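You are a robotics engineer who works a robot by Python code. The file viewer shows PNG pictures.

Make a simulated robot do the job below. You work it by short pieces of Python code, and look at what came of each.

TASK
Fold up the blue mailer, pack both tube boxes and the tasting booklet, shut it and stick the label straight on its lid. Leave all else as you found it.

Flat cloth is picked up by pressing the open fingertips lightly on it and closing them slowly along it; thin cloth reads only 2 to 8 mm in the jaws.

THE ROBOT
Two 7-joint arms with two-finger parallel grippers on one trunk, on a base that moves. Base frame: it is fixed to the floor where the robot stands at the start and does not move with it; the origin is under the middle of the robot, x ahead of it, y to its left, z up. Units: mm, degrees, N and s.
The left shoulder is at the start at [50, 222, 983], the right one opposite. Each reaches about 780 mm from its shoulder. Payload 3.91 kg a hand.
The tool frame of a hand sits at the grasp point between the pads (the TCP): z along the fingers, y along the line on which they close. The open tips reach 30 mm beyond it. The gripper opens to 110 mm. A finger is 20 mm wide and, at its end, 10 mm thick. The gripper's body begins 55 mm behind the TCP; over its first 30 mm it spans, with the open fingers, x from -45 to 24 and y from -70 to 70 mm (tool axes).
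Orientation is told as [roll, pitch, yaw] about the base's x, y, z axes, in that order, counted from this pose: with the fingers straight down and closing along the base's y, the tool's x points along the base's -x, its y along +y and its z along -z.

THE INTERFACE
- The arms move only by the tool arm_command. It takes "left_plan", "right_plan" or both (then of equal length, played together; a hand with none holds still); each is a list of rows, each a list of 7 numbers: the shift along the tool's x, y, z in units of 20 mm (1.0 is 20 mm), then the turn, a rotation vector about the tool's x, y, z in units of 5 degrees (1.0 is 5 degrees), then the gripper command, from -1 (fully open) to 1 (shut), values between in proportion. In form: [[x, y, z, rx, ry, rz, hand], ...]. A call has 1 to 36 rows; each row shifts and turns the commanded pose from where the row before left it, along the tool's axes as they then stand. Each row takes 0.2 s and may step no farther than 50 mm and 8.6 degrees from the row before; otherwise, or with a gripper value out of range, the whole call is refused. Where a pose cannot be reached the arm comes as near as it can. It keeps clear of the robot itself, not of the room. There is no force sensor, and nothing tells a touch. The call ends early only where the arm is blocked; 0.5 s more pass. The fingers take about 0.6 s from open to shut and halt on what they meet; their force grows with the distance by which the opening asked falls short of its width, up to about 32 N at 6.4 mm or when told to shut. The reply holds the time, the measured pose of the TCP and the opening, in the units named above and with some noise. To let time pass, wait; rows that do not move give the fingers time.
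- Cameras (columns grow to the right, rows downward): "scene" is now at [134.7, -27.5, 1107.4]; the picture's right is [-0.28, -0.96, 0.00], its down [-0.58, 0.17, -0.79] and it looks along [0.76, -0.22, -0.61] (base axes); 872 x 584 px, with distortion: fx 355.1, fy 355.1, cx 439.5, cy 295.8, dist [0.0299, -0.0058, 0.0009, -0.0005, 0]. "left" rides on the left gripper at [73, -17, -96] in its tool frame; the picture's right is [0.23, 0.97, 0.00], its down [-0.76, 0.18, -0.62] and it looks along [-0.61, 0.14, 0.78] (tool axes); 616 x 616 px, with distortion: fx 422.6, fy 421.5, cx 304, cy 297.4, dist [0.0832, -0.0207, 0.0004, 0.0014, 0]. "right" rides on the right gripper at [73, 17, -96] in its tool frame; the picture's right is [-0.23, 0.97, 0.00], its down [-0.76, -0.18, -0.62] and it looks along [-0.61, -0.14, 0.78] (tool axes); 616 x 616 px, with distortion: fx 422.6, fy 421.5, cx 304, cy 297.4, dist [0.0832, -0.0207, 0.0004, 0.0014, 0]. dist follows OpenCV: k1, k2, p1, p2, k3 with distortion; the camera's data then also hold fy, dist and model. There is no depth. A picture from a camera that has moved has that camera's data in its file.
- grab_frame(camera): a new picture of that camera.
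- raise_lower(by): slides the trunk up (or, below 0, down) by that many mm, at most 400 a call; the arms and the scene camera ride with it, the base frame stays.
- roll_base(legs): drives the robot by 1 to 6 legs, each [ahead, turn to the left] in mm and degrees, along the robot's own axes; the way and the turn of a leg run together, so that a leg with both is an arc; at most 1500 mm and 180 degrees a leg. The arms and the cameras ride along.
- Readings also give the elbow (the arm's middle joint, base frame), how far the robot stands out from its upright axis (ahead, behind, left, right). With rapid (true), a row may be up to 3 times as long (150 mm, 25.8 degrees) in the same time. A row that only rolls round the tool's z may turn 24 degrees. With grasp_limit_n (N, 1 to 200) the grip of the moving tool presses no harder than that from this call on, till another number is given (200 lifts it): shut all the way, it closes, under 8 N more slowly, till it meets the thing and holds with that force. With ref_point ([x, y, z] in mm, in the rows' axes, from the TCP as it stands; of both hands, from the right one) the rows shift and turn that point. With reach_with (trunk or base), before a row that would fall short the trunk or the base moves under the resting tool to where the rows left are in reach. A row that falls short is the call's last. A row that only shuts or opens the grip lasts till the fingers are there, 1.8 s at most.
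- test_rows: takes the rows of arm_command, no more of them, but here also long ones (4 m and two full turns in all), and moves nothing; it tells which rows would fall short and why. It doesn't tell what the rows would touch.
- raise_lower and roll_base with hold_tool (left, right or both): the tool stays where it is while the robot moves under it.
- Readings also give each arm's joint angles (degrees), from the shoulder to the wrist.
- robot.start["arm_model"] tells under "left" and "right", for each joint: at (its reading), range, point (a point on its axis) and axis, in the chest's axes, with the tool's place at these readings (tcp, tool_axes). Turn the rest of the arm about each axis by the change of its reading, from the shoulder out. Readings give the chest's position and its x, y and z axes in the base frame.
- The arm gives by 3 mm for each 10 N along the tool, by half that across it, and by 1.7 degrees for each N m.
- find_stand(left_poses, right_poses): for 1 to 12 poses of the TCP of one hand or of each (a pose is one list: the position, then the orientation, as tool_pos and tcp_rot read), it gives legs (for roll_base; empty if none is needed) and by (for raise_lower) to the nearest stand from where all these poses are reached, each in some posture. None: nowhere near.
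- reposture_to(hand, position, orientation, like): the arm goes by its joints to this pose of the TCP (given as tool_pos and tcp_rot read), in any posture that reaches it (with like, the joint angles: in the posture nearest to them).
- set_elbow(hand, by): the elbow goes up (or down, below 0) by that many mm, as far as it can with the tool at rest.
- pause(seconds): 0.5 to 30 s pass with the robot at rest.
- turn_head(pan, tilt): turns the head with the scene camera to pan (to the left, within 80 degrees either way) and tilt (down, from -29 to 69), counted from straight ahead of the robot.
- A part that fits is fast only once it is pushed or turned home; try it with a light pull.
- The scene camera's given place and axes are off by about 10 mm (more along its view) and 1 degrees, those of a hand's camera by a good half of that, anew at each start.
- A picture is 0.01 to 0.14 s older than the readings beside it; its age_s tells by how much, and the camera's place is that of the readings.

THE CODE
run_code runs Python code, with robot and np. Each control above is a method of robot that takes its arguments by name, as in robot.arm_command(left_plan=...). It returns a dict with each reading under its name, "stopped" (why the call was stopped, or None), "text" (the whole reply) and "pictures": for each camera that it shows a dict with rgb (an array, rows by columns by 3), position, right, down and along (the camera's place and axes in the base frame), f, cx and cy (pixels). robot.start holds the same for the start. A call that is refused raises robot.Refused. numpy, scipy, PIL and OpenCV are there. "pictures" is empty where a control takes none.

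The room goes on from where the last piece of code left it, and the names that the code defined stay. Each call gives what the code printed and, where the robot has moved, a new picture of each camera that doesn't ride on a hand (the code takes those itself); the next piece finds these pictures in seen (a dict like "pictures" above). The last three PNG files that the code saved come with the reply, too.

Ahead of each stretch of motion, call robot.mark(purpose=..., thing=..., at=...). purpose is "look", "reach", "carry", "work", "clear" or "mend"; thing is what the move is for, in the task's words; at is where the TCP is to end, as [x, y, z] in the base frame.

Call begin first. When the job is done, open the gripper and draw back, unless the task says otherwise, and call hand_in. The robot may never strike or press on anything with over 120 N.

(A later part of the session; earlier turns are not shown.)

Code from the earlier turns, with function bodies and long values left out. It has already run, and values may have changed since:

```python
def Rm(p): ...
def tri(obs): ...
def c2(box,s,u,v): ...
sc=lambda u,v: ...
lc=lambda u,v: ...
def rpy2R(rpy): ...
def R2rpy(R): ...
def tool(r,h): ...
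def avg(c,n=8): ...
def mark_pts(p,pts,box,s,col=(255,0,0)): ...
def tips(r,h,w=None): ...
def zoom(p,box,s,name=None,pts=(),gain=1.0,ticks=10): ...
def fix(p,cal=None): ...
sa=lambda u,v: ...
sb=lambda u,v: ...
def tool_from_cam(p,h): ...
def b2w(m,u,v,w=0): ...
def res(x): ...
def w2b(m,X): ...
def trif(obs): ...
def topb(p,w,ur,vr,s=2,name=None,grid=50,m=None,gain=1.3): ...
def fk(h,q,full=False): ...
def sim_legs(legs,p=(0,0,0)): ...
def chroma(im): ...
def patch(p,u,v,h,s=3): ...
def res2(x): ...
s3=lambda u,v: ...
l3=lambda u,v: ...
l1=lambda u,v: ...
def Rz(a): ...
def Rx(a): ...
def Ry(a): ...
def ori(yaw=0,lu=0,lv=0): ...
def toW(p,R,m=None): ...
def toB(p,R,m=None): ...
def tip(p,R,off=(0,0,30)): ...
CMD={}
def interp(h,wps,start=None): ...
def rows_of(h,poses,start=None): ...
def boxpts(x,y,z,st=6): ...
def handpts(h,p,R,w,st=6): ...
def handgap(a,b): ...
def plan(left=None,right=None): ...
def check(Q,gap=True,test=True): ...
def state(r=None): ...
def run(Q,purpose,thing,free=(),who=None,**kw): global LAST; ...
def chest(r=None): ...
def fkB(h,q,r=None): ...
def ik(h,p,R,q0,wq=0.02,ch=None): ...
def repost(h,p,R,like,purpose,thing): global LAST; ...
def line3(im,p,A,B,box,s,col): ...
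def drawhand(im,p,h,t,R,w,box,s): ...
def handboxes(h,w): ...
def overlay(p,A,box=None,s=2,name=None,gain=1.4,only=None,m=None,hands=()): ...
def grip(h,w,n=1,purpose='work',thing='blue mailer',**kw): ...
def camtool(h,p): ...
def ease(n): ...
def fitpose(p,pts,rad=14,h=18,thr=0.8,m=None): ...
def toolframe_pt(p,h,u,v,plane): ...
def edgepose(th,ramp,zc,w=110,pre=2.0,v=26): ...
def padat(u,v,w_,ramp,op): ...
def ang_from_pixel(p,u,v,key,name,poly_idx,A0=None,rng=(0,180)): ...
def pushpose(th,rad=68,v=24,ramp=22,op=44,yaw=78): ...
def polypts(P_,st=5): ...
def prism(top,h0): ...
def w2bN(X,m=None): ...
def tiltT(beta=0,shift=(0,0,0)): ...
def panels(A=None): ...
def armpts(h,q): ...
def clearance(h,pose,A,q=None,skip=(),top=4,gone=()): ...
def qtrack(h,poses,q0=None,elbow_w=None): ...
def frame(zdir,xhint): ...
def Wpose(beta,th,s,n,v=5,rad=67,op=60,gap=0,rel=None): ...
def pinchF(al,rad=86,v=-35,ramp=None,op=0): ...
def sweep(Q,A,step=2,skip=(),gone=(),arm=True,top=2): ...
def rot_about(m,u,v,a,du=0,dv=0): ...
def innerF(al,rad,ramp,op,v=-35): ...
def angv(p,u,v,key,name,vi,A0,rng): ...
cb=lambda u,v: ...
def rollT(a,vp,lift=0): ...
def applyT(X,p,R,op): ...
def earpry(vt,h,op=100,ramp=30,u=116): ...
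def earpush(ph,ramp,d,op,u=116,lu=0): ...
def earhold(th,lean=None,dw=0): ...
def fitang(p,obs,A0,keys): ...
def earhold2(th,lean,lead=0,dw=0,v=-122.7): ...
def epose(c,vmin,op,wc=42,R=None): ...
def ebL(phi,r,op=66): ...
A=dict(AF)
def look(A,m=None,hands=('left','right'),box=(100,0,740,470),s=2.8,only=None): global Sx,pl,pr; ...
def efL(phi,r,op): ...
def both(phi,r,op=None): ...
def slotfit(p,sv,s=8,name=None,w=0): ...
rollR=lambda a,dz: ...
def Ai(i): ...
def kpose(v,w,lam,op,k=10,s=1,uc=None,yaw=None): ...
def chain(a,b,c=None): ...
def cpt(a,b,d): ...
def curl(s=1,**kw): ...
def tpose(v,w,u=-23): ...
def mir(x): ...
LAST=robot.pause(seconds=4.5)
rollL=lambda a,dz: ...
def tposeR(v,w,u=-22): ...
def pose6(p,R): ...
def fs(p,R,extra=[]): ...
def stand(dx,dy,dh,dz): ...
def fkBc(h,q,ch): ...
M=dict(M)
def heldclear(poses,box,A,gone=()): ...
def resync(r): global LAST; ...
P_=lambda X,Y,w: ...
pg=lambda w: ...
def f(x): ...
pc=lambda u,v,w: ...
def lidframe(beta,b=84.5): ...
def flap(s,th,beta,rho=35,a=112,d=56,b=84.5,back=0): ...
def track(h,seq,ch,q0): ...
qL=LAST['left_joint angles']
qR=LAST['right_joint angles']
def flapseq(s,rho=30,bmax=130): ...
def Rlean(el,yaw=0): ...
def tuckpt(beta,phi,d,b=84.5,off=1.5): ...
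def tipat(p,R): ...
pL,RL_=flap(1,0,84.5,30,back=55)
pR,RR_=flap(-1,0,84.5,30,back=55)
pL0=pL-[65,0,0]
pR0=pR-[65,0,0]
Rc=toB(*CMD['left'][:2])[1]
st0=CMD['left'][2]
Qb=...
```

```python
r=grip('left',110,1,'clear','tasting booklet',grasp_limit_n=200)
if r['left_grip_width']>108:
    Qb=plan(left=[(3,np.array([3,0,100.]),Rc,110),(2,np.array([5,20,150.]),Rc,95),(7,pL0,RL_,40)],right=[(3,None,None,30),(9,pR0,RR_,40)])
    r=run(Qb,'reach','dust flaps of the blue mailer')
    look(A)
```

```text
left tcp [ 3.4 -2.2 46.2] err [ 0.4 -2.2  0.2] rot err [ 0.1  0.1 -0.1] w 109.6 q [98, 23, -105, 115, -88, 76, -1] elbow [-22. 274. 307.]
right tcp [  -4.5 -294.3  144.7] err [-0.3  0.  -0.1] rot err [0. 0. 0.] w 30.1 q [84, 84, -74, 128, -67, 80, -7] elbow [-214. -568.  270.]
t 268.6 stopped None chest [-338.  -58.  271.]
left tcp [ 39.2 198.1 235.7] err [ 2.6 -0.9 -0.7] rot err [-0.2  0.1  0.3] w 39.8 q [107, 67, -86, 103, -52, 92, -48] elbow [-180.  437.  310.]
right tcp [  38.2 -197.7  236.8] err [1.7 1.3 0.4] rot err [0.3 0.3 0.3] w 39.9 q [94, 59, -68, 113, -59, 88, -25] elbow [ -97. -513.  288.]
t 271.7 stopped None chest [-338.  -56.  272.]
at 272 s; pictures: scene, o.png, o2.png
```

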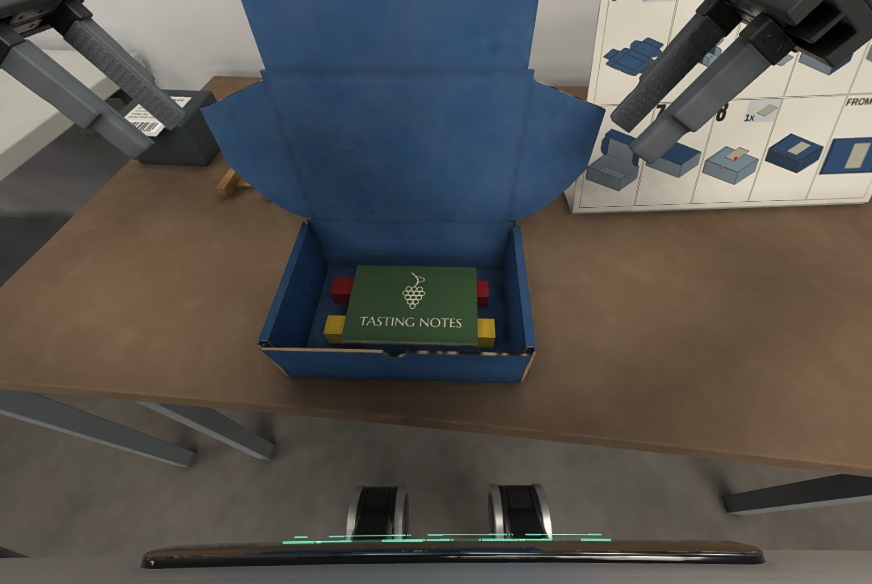

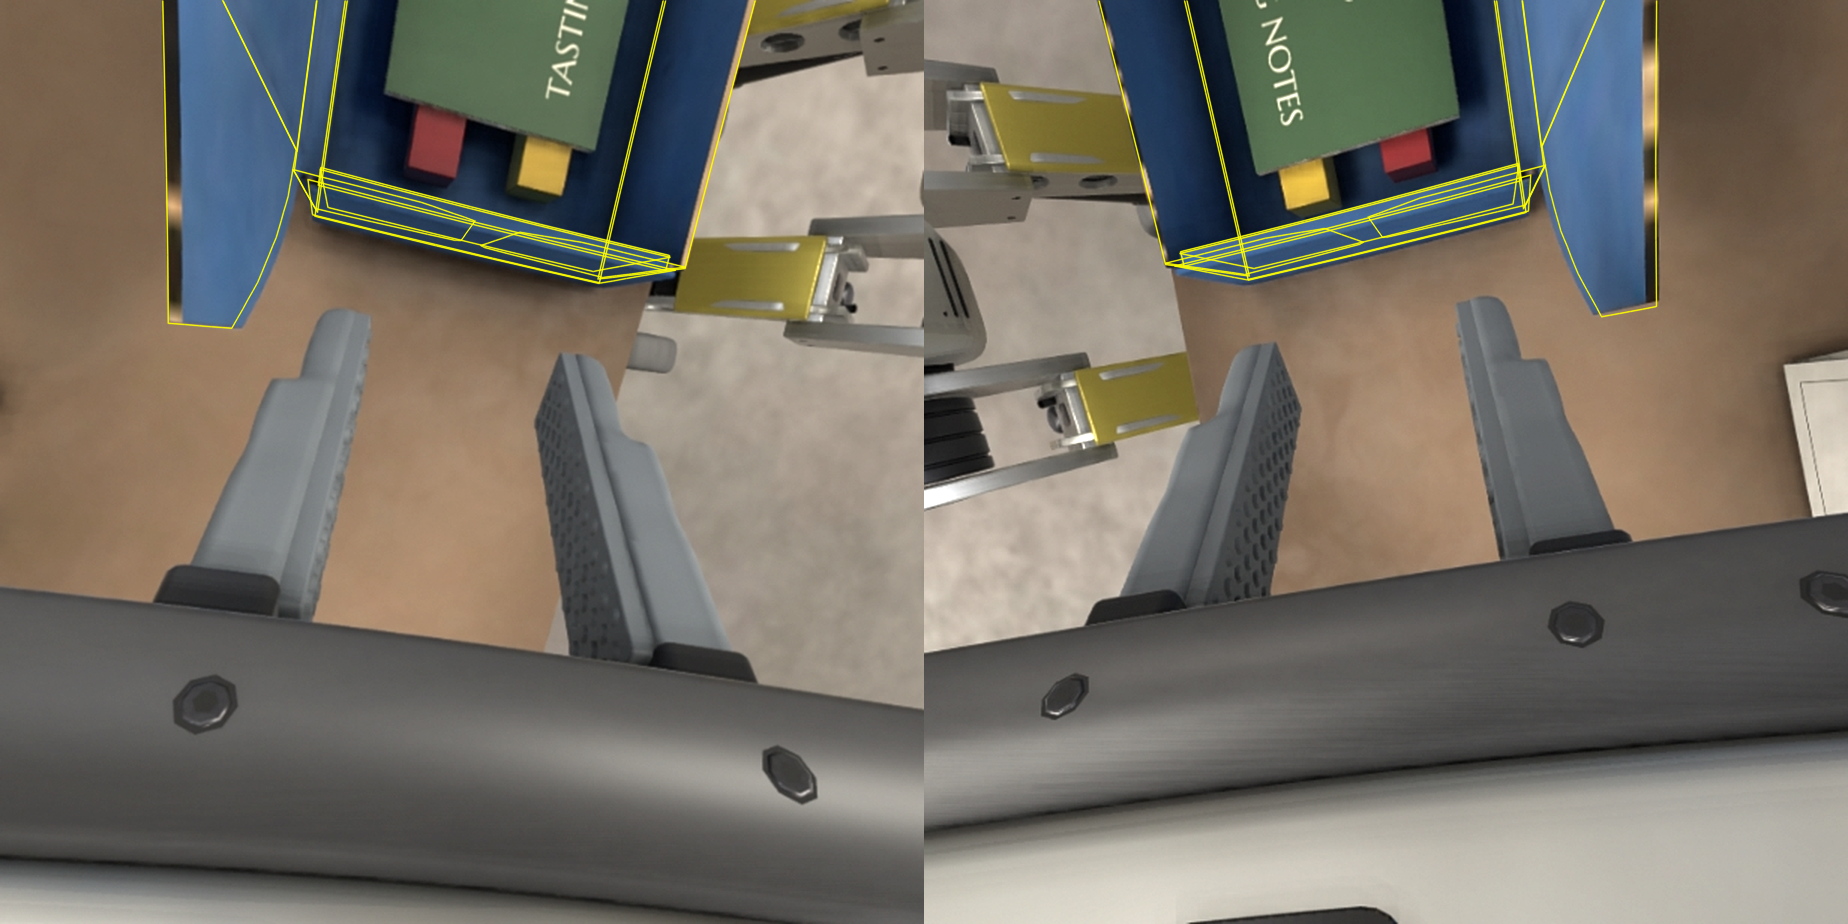

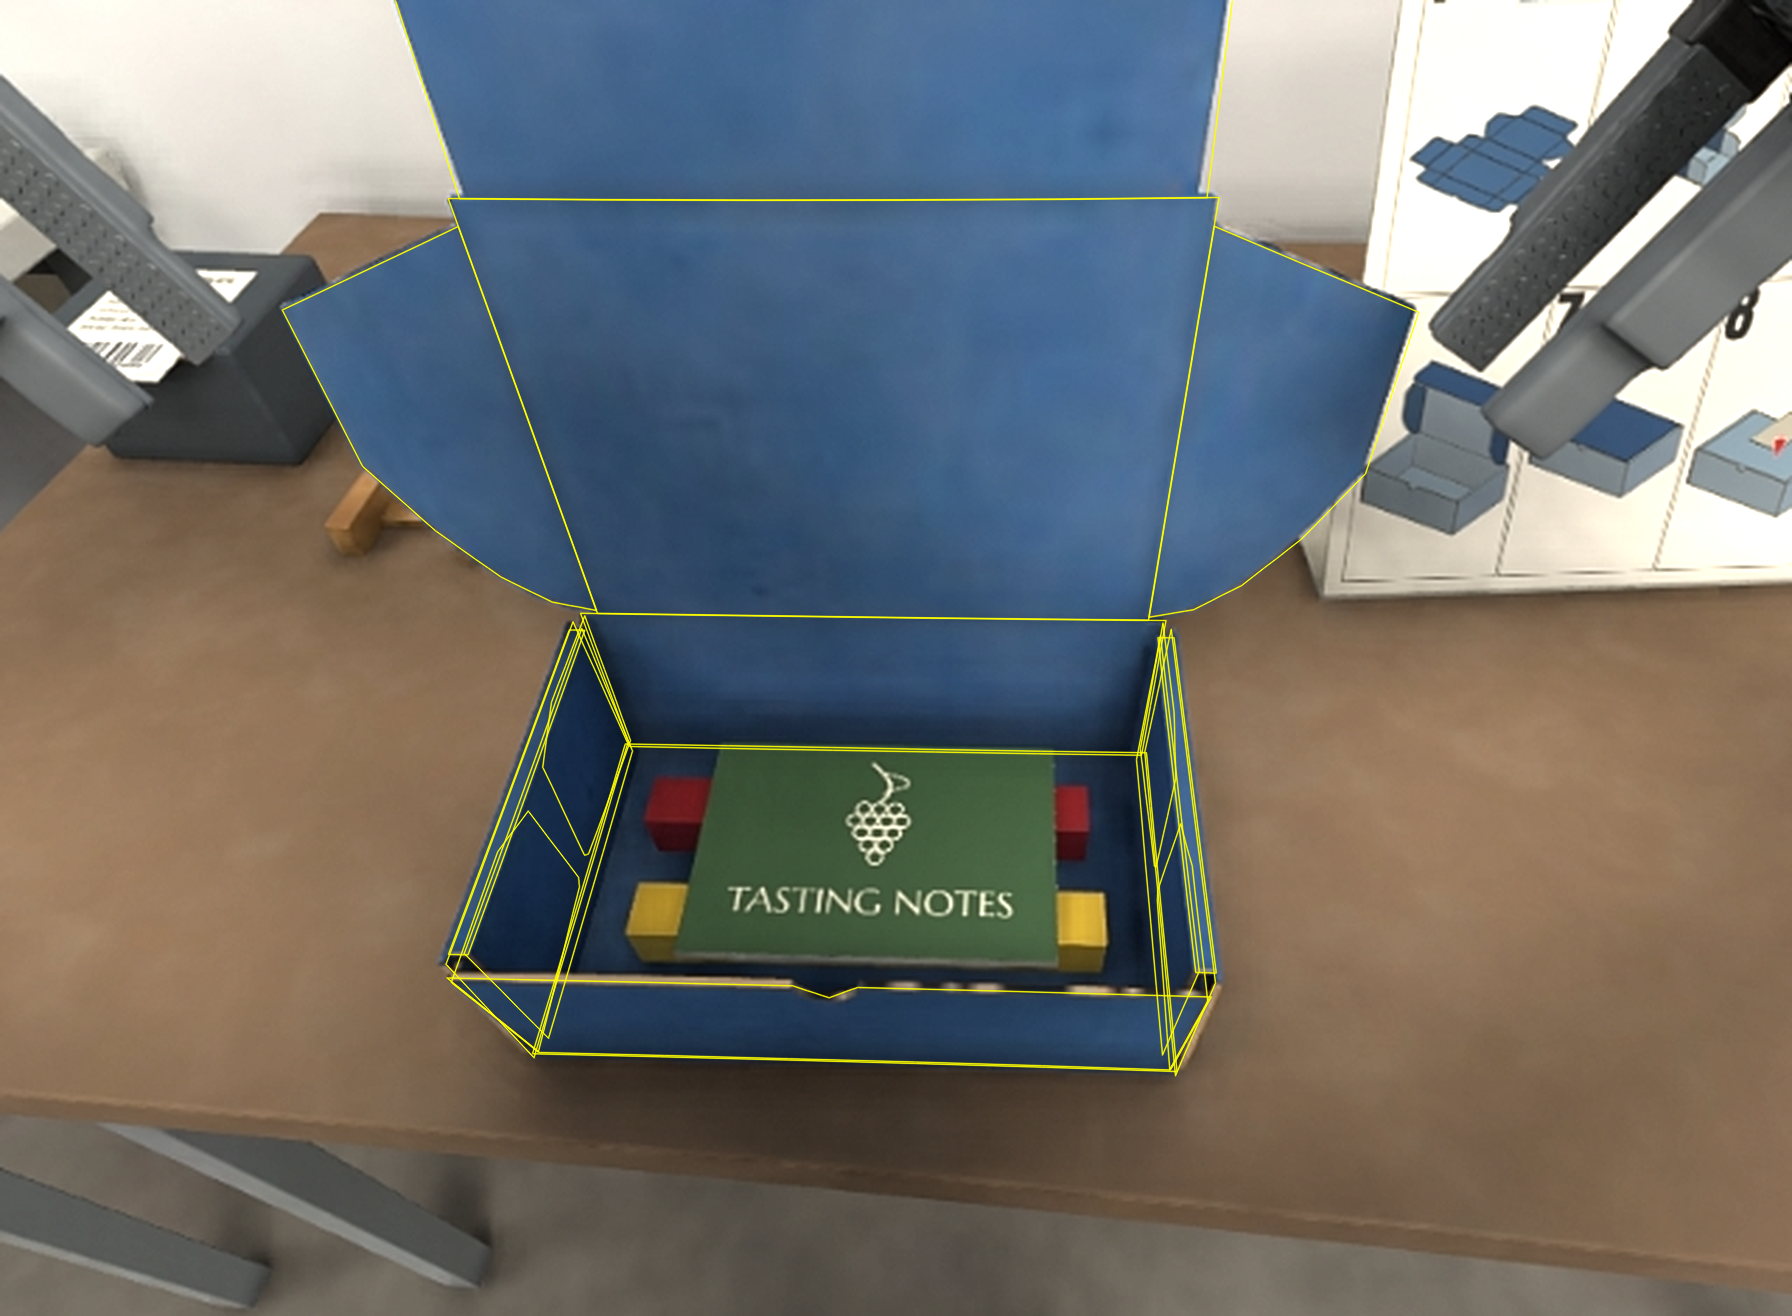

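```python
robot.mark(purpose='reach',thing='dust flaps of the blue mailer',at=[round(float(a),1) for a in CMD['left'][0]])
r=robot.roll_base(legs=[[-125,0]],hold_tool='both'); resync(r)
if not r['stopped']:
    r=robot.raise_lower(by=-50,hold_tool='both'); resync(r)
look(A,box=(200,20,680,340),s=3.6)
```

```text
left tcp [ 36.  197.8 234.8] err [0. 0. 0.] rot err [0. 0. 0.] w 39.8 q [104, 45, -88, 67, -55, 98, -62] elbow [-221.  367.  321.]
right tcp [  33.5 -197.5  235.9] err [0. 0. 0.] rot err [0. 0. 0.] w 39.9 q [94, 42, -70, 80, -65, 94, -41] elbow [-164. -454.  295.]
t 274.7 stopped None chest [-465.  -64.  270.]
left tcp [ 36.3 197.8 235. ] err [0. 0. 0.] rot err [0. 0. 0.] w 39.8 q [108, 42, -86, 61, -54, 104, -61] elbow [-211.  353.  299.]
right tcp [  34.  -197.6  236.2] err [0. 0. 0.] rot err [0. 0. 0.] w 39.9 q [99, 38, -69, 75, -64, 100, -40] elbow [-156. -444.  268.]
t 276.2 stopped None chest [-465.  -62.  222.]
at 276 s; pictures: scene, o.png, o2.png
```

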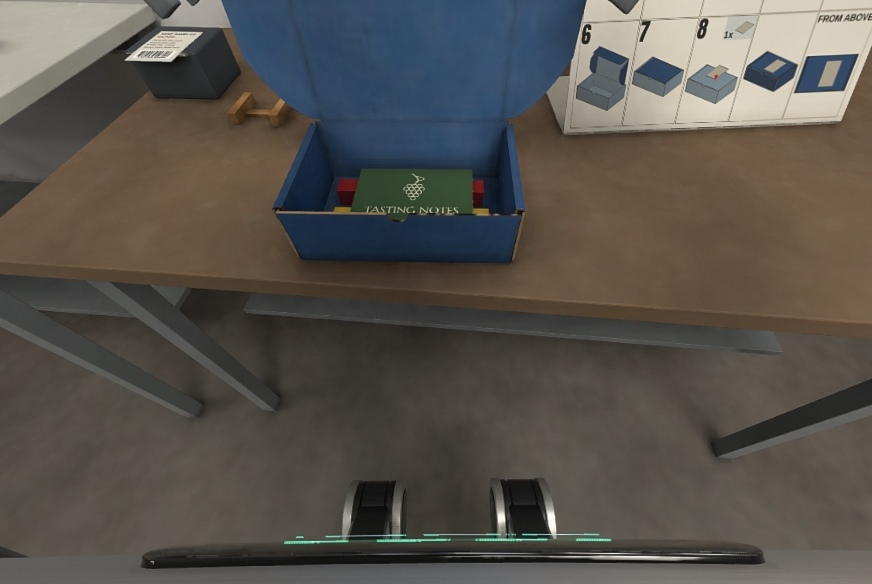

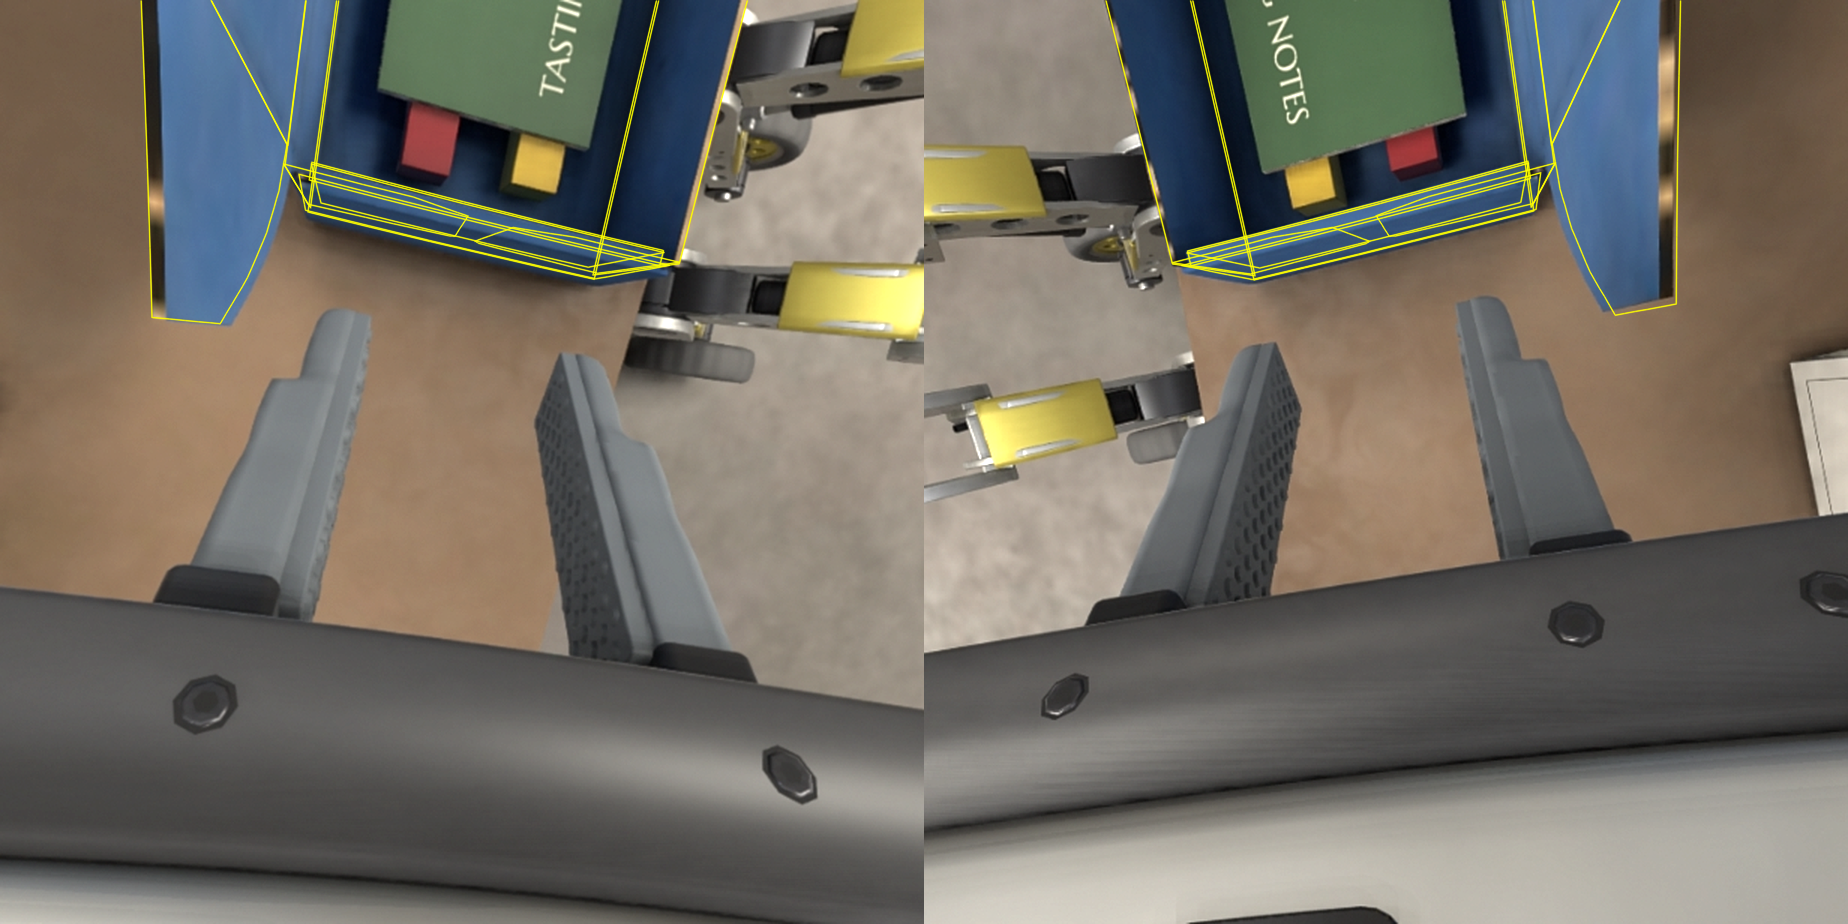

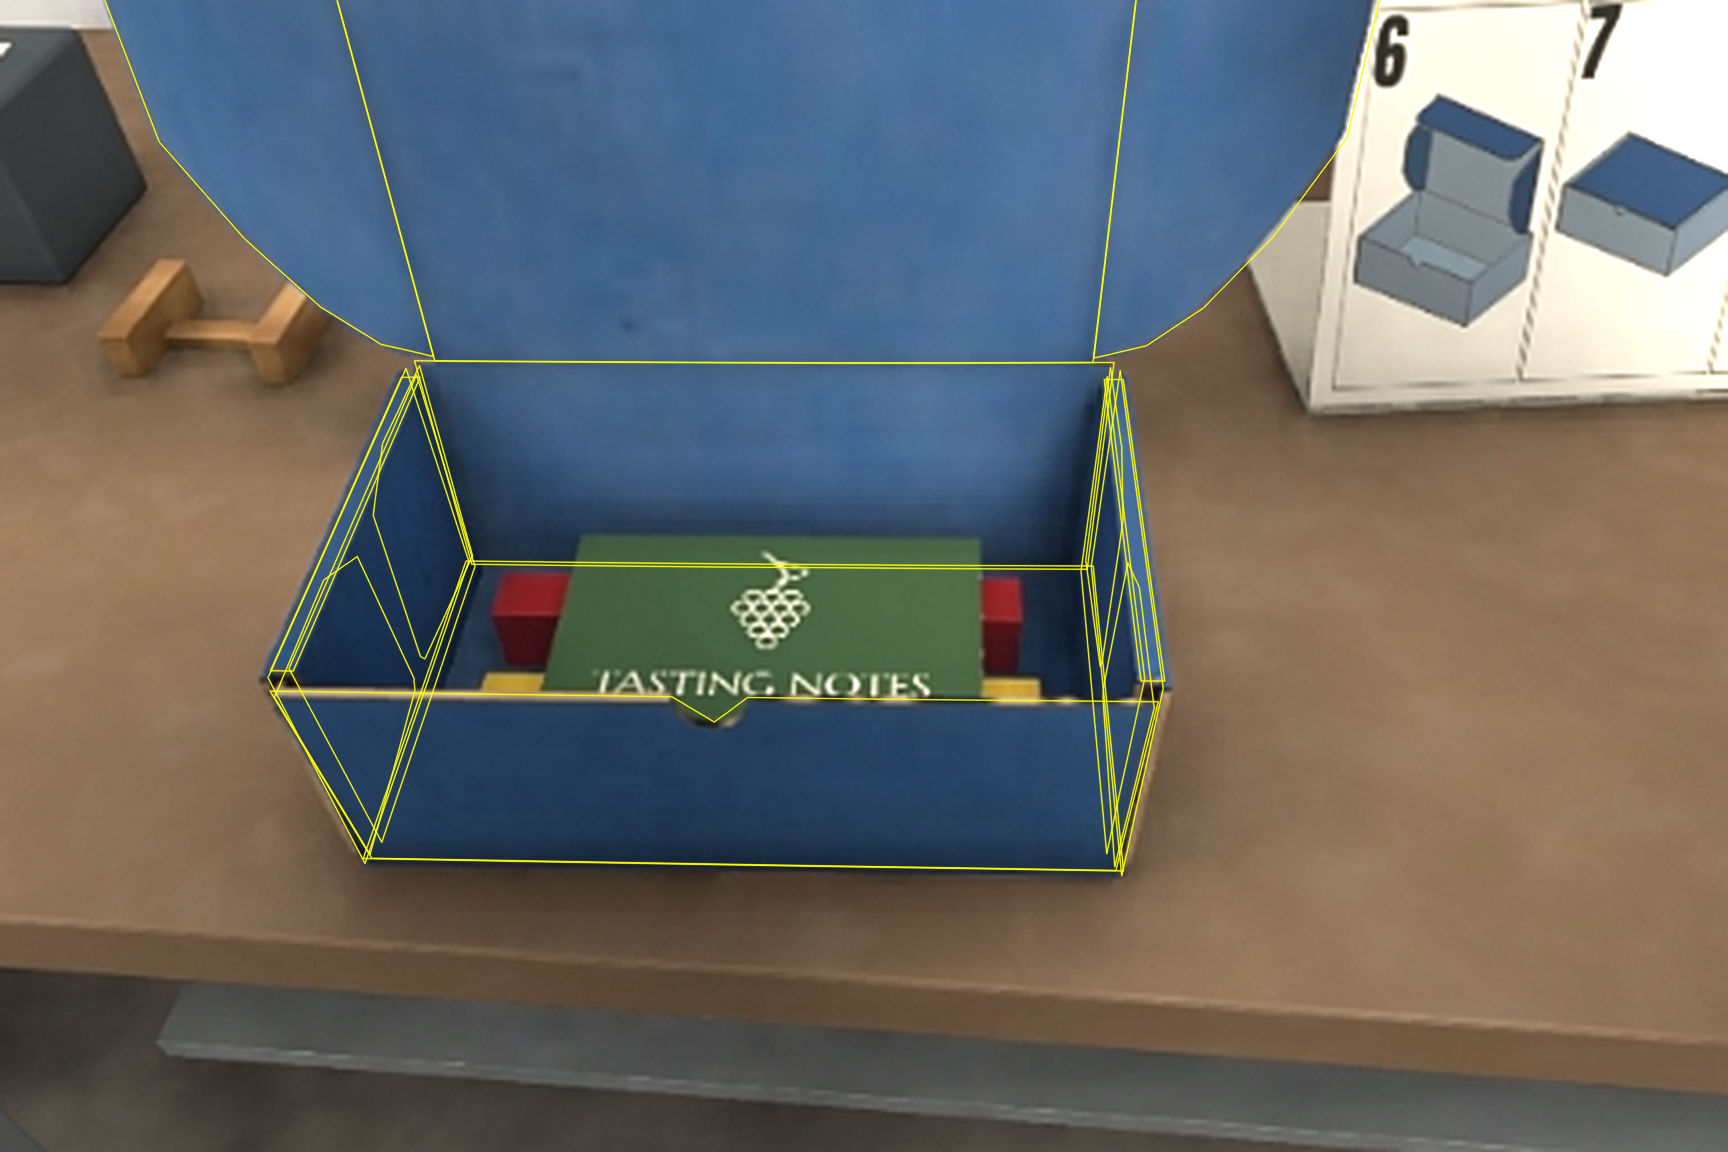

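```python
def fl(s,th,be,**k):
    p,R=flap(s,th,be,30,**k); return p,R
W={}
for h,s in(('left',1),('right',-1)):
    p1,R1=fl(s,0,84.5,a=135,d=97); p2,_=fl(s,0,84.5,a=126,d=90); p3,_=fl(s,0,84.5)
    W[h]=[(3,p1-[14,0,0],R1,44),(2,p2-[2,0,0],R1,44),(4,p3-[1,0,0],R1,30)]
Q=plan(**W); check(Q); sweep(Q,A,step=1)
for h,s in(('left',1),('right',-1)):
    print(h,[(t,clearance(h,(*toW(*fl(s,t,84.5)),3),dict(A,dL=t,dR=t),skip=(('tip','dL'),('fin','dL'),('tip','dR'),('fin','dR')),top=2)) for t in(0,30,60,93)])
print({k:v.round(0).tolist() for k,v in panels(dict(A,dL=93,dR=93,lid=42)).items() if k in('dL','lid','tuck')})
```

```text
left 9 max step 25.0 mm 0.1 deg
right 9 max step 26.2 mm 0.1 deg
hand gap ((263, 'cam', 'cam'), 8) end ((263, 'cam', 'cam'), 8)
every row is in reach
left [(2, 'tip-1', 'dL', 1), (15, 'fin+1', 'dL', 8), (15, 'fin-1', 'dL', 8), (15, 'tip+1', 'dL', 8), (66, 'tip-1', 'lid', 0)] q_end [103.  28. -88.  41. -57. 101. -71.]
right [(2, 'tip+1', 'dR', 1), (15, 'fin+1', 'dR', 8), (15, 'fin-1', 'dR', 8), (15, 'tip-1', 'dR', 8), (67, 'tip+1', 'lid', 0), (75, 'tip+1', 'tuck', 0)] q_end [ 96.  28. -72.  57. -69.  97. -50.]
left [(0, [(31, 'cam', 'tuck'), (32, 'tip+1', 'lid')]), (30, [(30, 'cam', 'tuck'), (32, 'tip+1', 'lid')]), (60, [(28, 'cam', 'tuck'), (32, 'tip+1', 'lid')]), (93, [(24, 'cam', 'tuck'), (31, 'tip+1', 'lid')])]
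right [(0, [(31, 'cam', 'tuck'), (32, 'tip+1', 'lid')]), (30, [(30, 'cam', 'tuck'), (32, 'tip+1', 'lid')]), (60, [(28, 'cam', 'tuck'), (32, 'tip+1', 'lid')]), (93, [(24, 'cam', 'tuck'), (31, 'tip+1', 'lid')])]
{'lid': [[86.0, -116.0, 77.0], [86.0, 116.0, 77.0], [-5.0, 116.0, 200.0], [-5.0, -116.0, 200.0]], 'tuck': [[-5.0, -112.0, 200.0], [-5.0, 112.0, 200.0], [-38.0, 110.0, 245.0], [-45.0, 104.0, 253.0], [-47.0, 94.0, 257.0], [-47.0, -94.0, 257.0], [-45.0, -104.0, 253.0], [-38.0, -110.0, 245.0]], 'dL': [[85.0, 115.0, 79.0], [69.0, 114.0, 72.0], [48.0, 113.0, 71.0], [21.0, 112.0, 77.0], [-8.0, 111.0, 90.0], [-40.0, 111.0, 134.0], [-0.0, 115.0, 195.0]]}
at 276 s; pictures: scene
```

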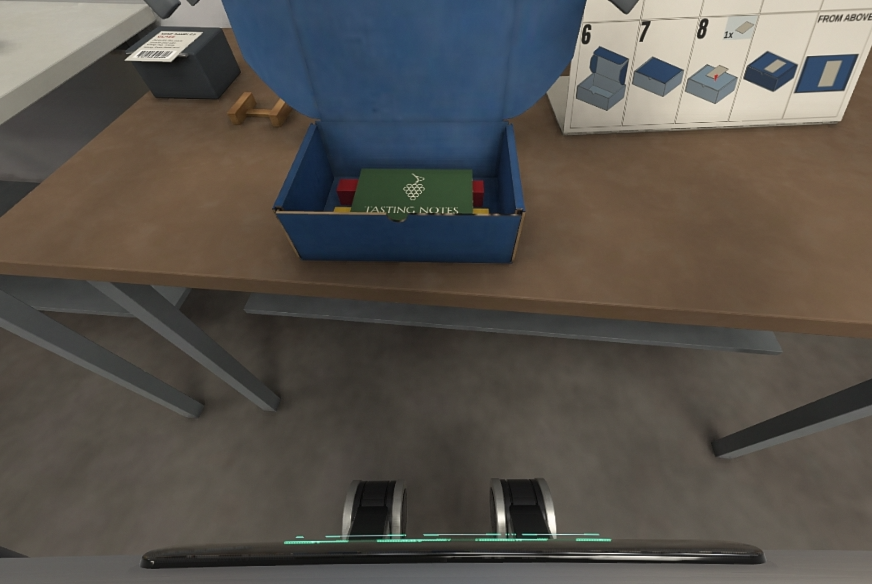

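```python
W={}
for h,s in(('left',1),('right',-1)):
    p1,R1=fl(s,0,84.5,a=150,d=100); p2,_=fl(s,0,84.5,a=135,d=94); p3,_=fl(s,0,84.5)
    W[h]=[(2,p1-[32,0,0],R1,42),(2,p2-[3,0,0],R1,42),(4,p3-[1,0,0],R1,30)]
Q=plan(**W); check(Q); sweep(Q,A,step=1)
ok=min(clearance(h,q,A,top=1)[0][0] for h in Q for q in Q[h])>=8 and 'every row' in robot.test_rows(**{h+'_plan':rows_of(h,Q[h]) for h in Q})['text']
print(ok)
if ok:
    r=run(Q,'reach','dust flaps of the blue mailer')
    robot.mark(purpose='look',thing='lid of the blue mailer',at=[round(float(a),1) for a in CMD['left'][0]])
    LAST=robot.turn_head(pan=0,tilt=32)
    look(A,box=(130,0,750,440),s=2.9)
```

```text
left 8 max step 22.6 mm 0.2 deg
right 8 max step 23.3 mm 0.2 deg
hand gap ((263, 'cam', 'cam'), 7) end ((263, 'cam', 'cam'), 7)
every row is in reach
left [(10, 'tip-1', 'dL', 1), (15, 'fin+1', 'dL', 7), (15, 'fin-1', 'dL', 7), (15, 'tip+1', 'dL', 7), (70, 'tip-1', 'lid', 0)] q_end [103.  28. -88.  41. -57. 101. -71.]
right [(8, 'tip+1', 'dR', 2), (15, 'fin+1', 'dR', 7), (15, 'fin-1', 'dR', 7), (15, 'tip-1', 'dR', 7), (71, 'tip+1', 'lid', 0)] q_end [ 96.  28. -72.  57. -69.  97. -50.]
True
left tcp [ 94.2 170.5 189.4] err [-1.8 -1.   0.4] rot err [-0.2 -0.1  0.1] w 30.0 q [102, 29, -87, 42, -58, 102, -70] elbow [-169.  302.  280.]
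right tcp [  96.  -172.2  189.9] err [ 0.  -0.7  0.9] rot err [-0.1  0.1 -0. ] w 30.1 q [96, 28, -72, 57, -69, 97, -50] elbow [-130. -390.  254.]
t 278.6 stopped None chest [-466.  -62.  222.]
at 280 s; pictures: scene, o.png, o2.png
```

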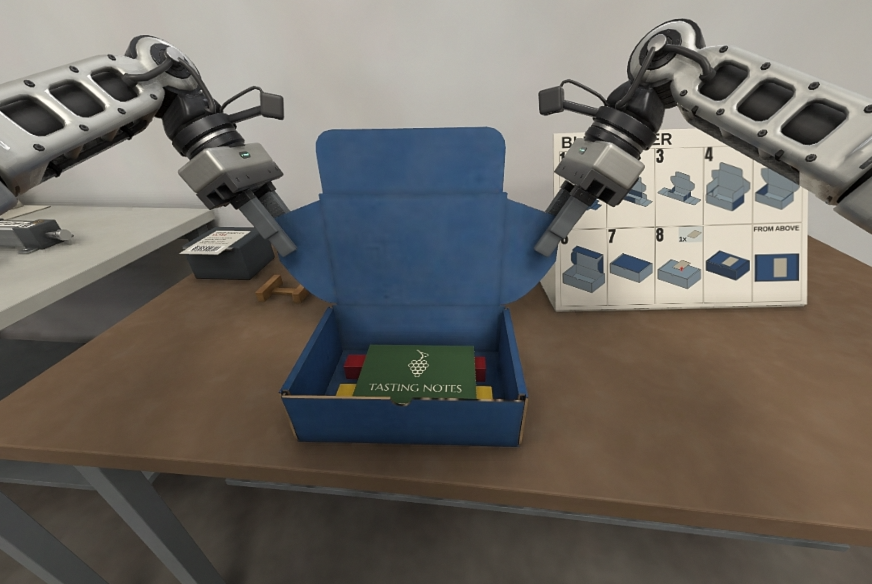

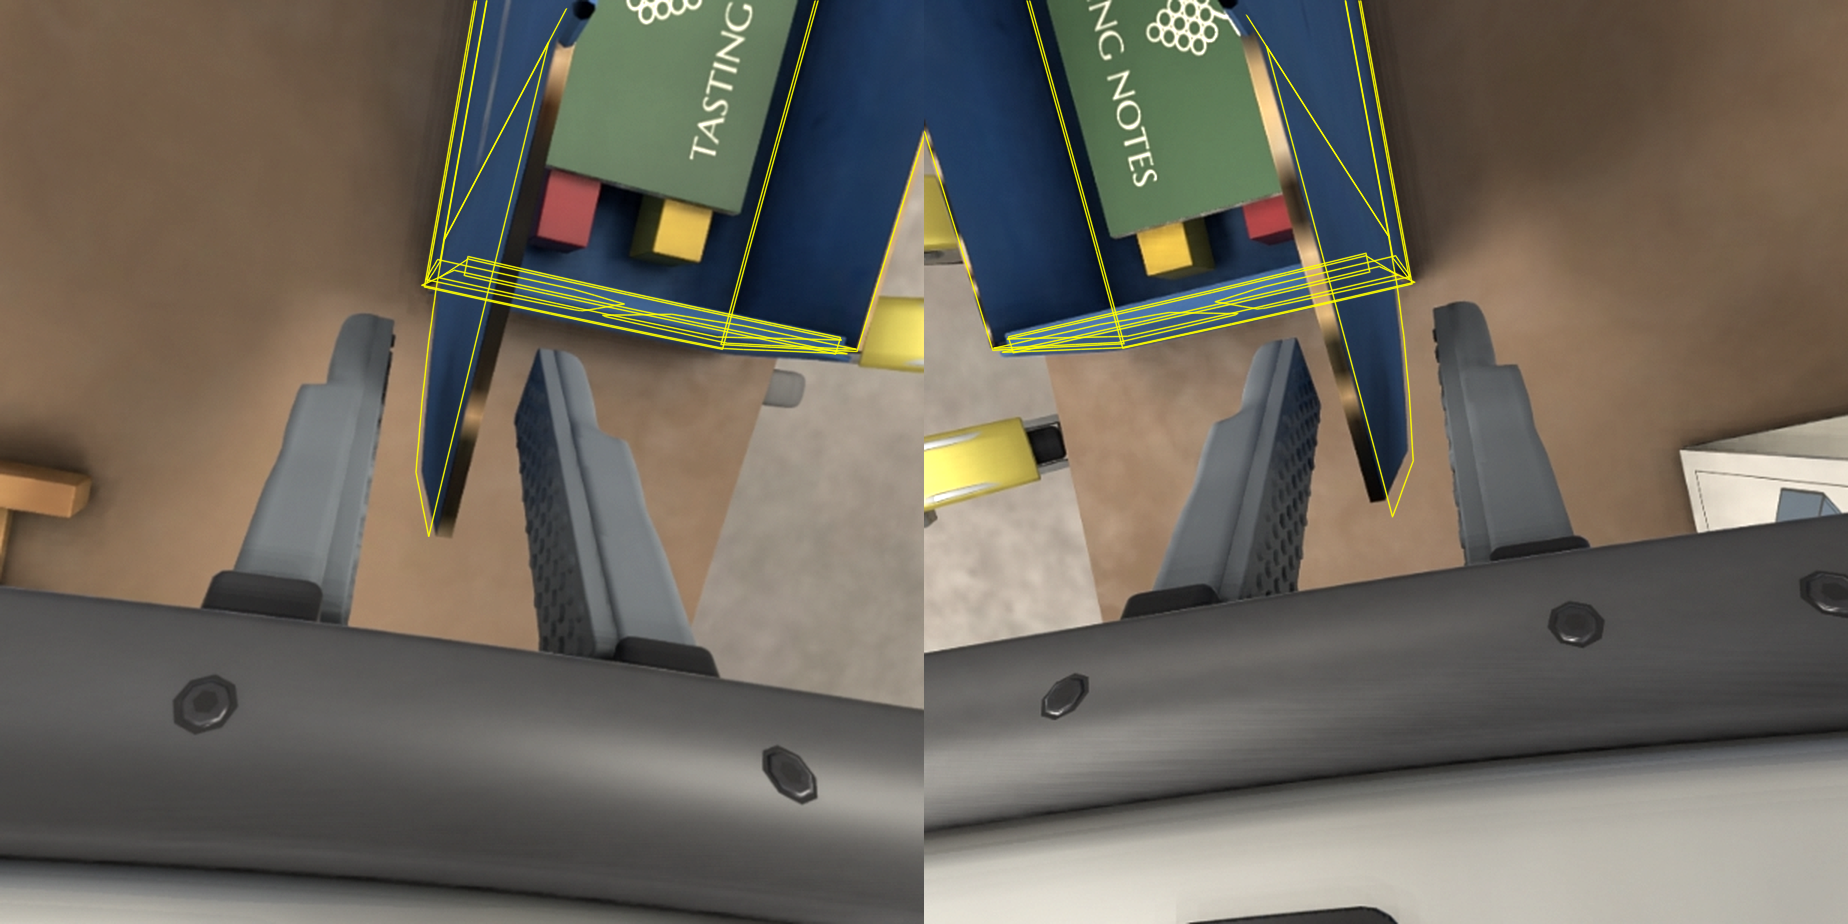

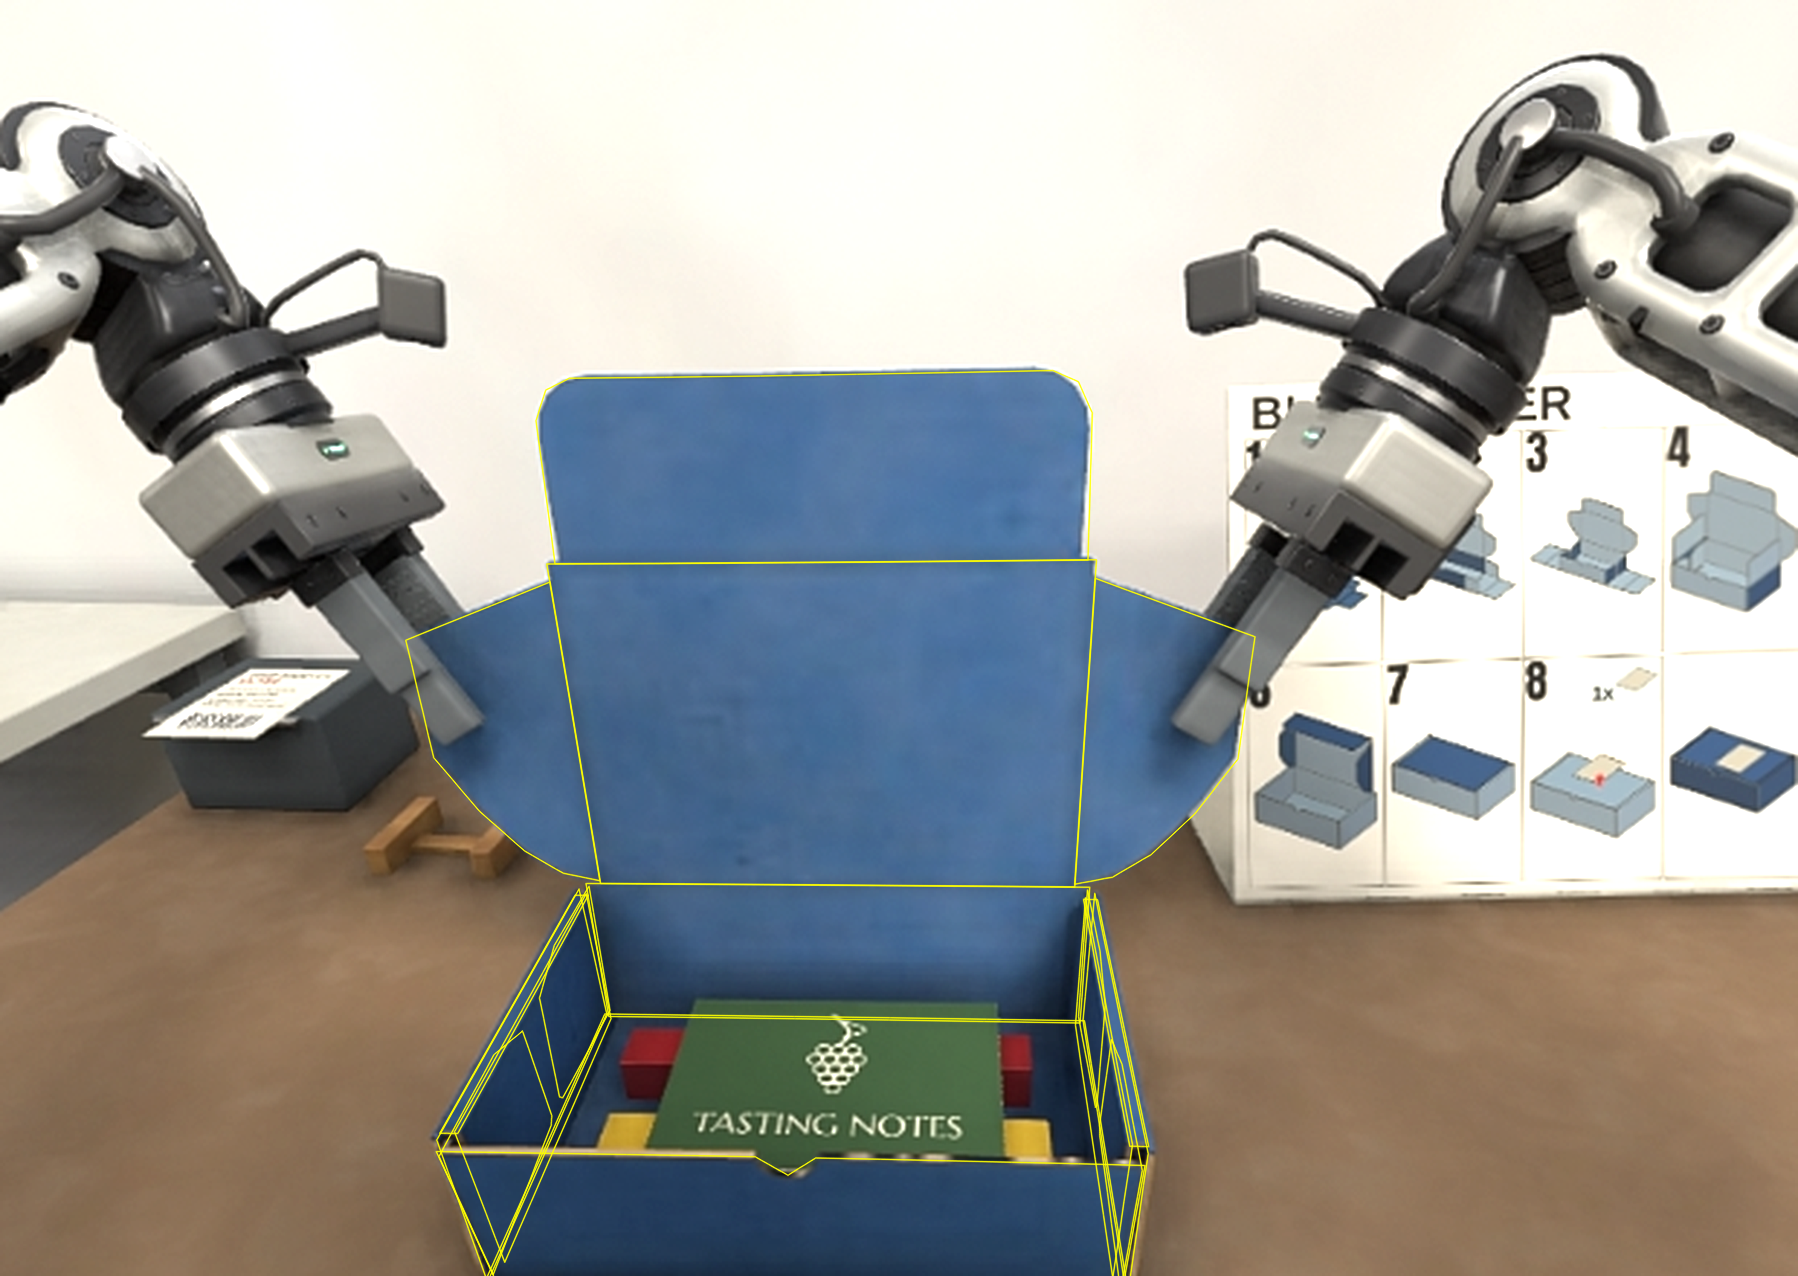

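```python
def flw(s,th,be,dz=0,w=0,**k):
    p,R=flap(s,th,be,k.pop('rho',30),**k); return (*toW(p+[-1,0,dz],R),w)
ths=[3,9,17,25,33,41,49,57,65,73,80,86,91,94,95,95,95,95,95,95,95]
bes=[84.5]*10+[85,86,88,92,97,103,109,115,120,124,127]
dzs=np.interp(bes,[84.5,127],[0,-1.5])
Qf={h:[flw(s,t,b,z) for t,b,z in zip(ths,bes,dzs)] for h,s in(('left',1),('right',-1))}
check(Qf)
sweep(Qf,lambda i:dict(A,dL=ths[i],dR=ths[i],lid=bes[i]-84.5),step=2,skip=(('tip','dL'),('fin','dL'),('tip','dR'),('fin','dR')))
```

```text
left 21 max step 13.3 mm 8.0 deg
right 21 max step 13.3 mm 8.0 deg
hand gap ((100, 'body', 'body'), 14) end ((100, 'body', 'body'), 20)
every row is in reach
left [(24, 'cam', 'tuck', 14), (32, 'tip+1', 'lid', 0), (32, 'tip-1', 'lid', 0), (33, 'tip-1', 'iL', 20), (42, 'rail', 'dL', 0)] q_end [ 109.   48. -113.  141. -157.   85.  108.]
right [(24, 'cam', 'tuck', 14), (32, 'tip+1', 'lid', 0), (32, 'tip-1', 'lid', 0), (33, 'tip+1', 'iR', 20), (42, 'rail', 'dR', 0)] q_end [ 103.   24. -105.  133. -149.  104.  116.]
at 280 s; pictures: scene
```

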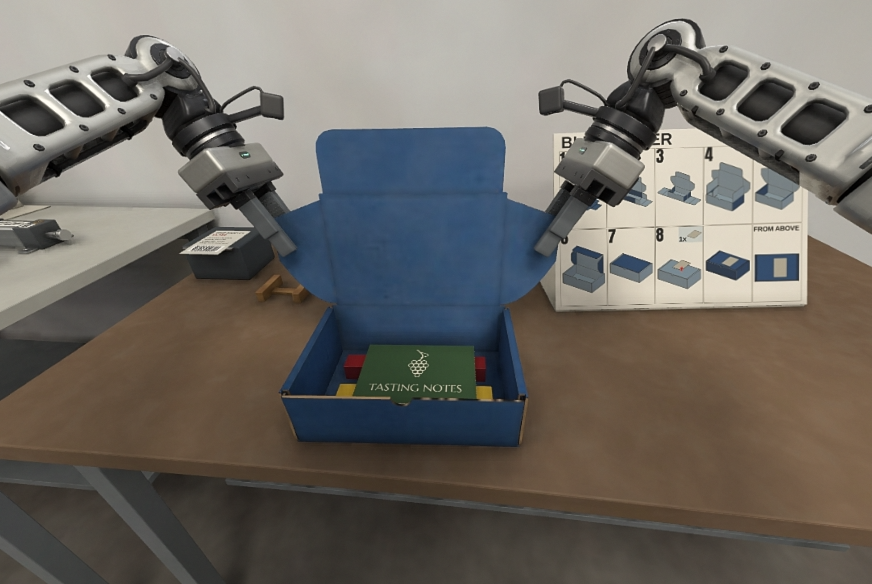

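```python
r=run({h:[(CMD[h][0],CMD[h][1],0)] for h in('left','right')},'work','dust flaps of the blue mailer',grasp_limit_n=200)
if r['left_grip_width']<5 and r['right_grip_width']<5:
    r=run({h:Qf[h][:14] for h in Qf},'work','dust flaps of the blue mailer')
    A.update(dL=94,dR=94,lid=7.5)
look(A,box=(130,60,750,500),s=2.9)
```

```text
left tcp [ 94.5 170.6 189.3] err [-1.5 -0.9  0.3] rot err [-0.2 -0.1  0.1] w 2.2 q [102, 29, -87, 42, -58, 101, -70] elbow [-166.  304.  283.]
right tcp [  94.4 -171.5  187. ] err [-1.6 -0.  -2. ] rot err [-0.1  0.1 -0.1] w 2.2 q [96, 28, -72, 57, -69, 97, -50] elbow [-130. -390.  254.]
t 280.4 stopped None chest [-465.  -62.  222.]
left tcp [ 26.1 109.5 189.4] err [ 0.6 -2.1  2.2] rot err [-0.1 -0.   0.1] w 2.2 q [123, 40, -106, 108, -94, 76, 70] elbow [-227.  348.  343.]
right tcp [  25.1 -111.9  187.2] err [-0.4 -0.3 -0. ] rot err [-0.   0.1  0.2] w 2.2 q [110, 26, -88, 103, -102, 92, 82] elbow [-141. -384.  312.]
t 283.8 stopped None chest [-465.  -63.  220.]
at 284 s; pictures: scene, o.png, o2.png
```

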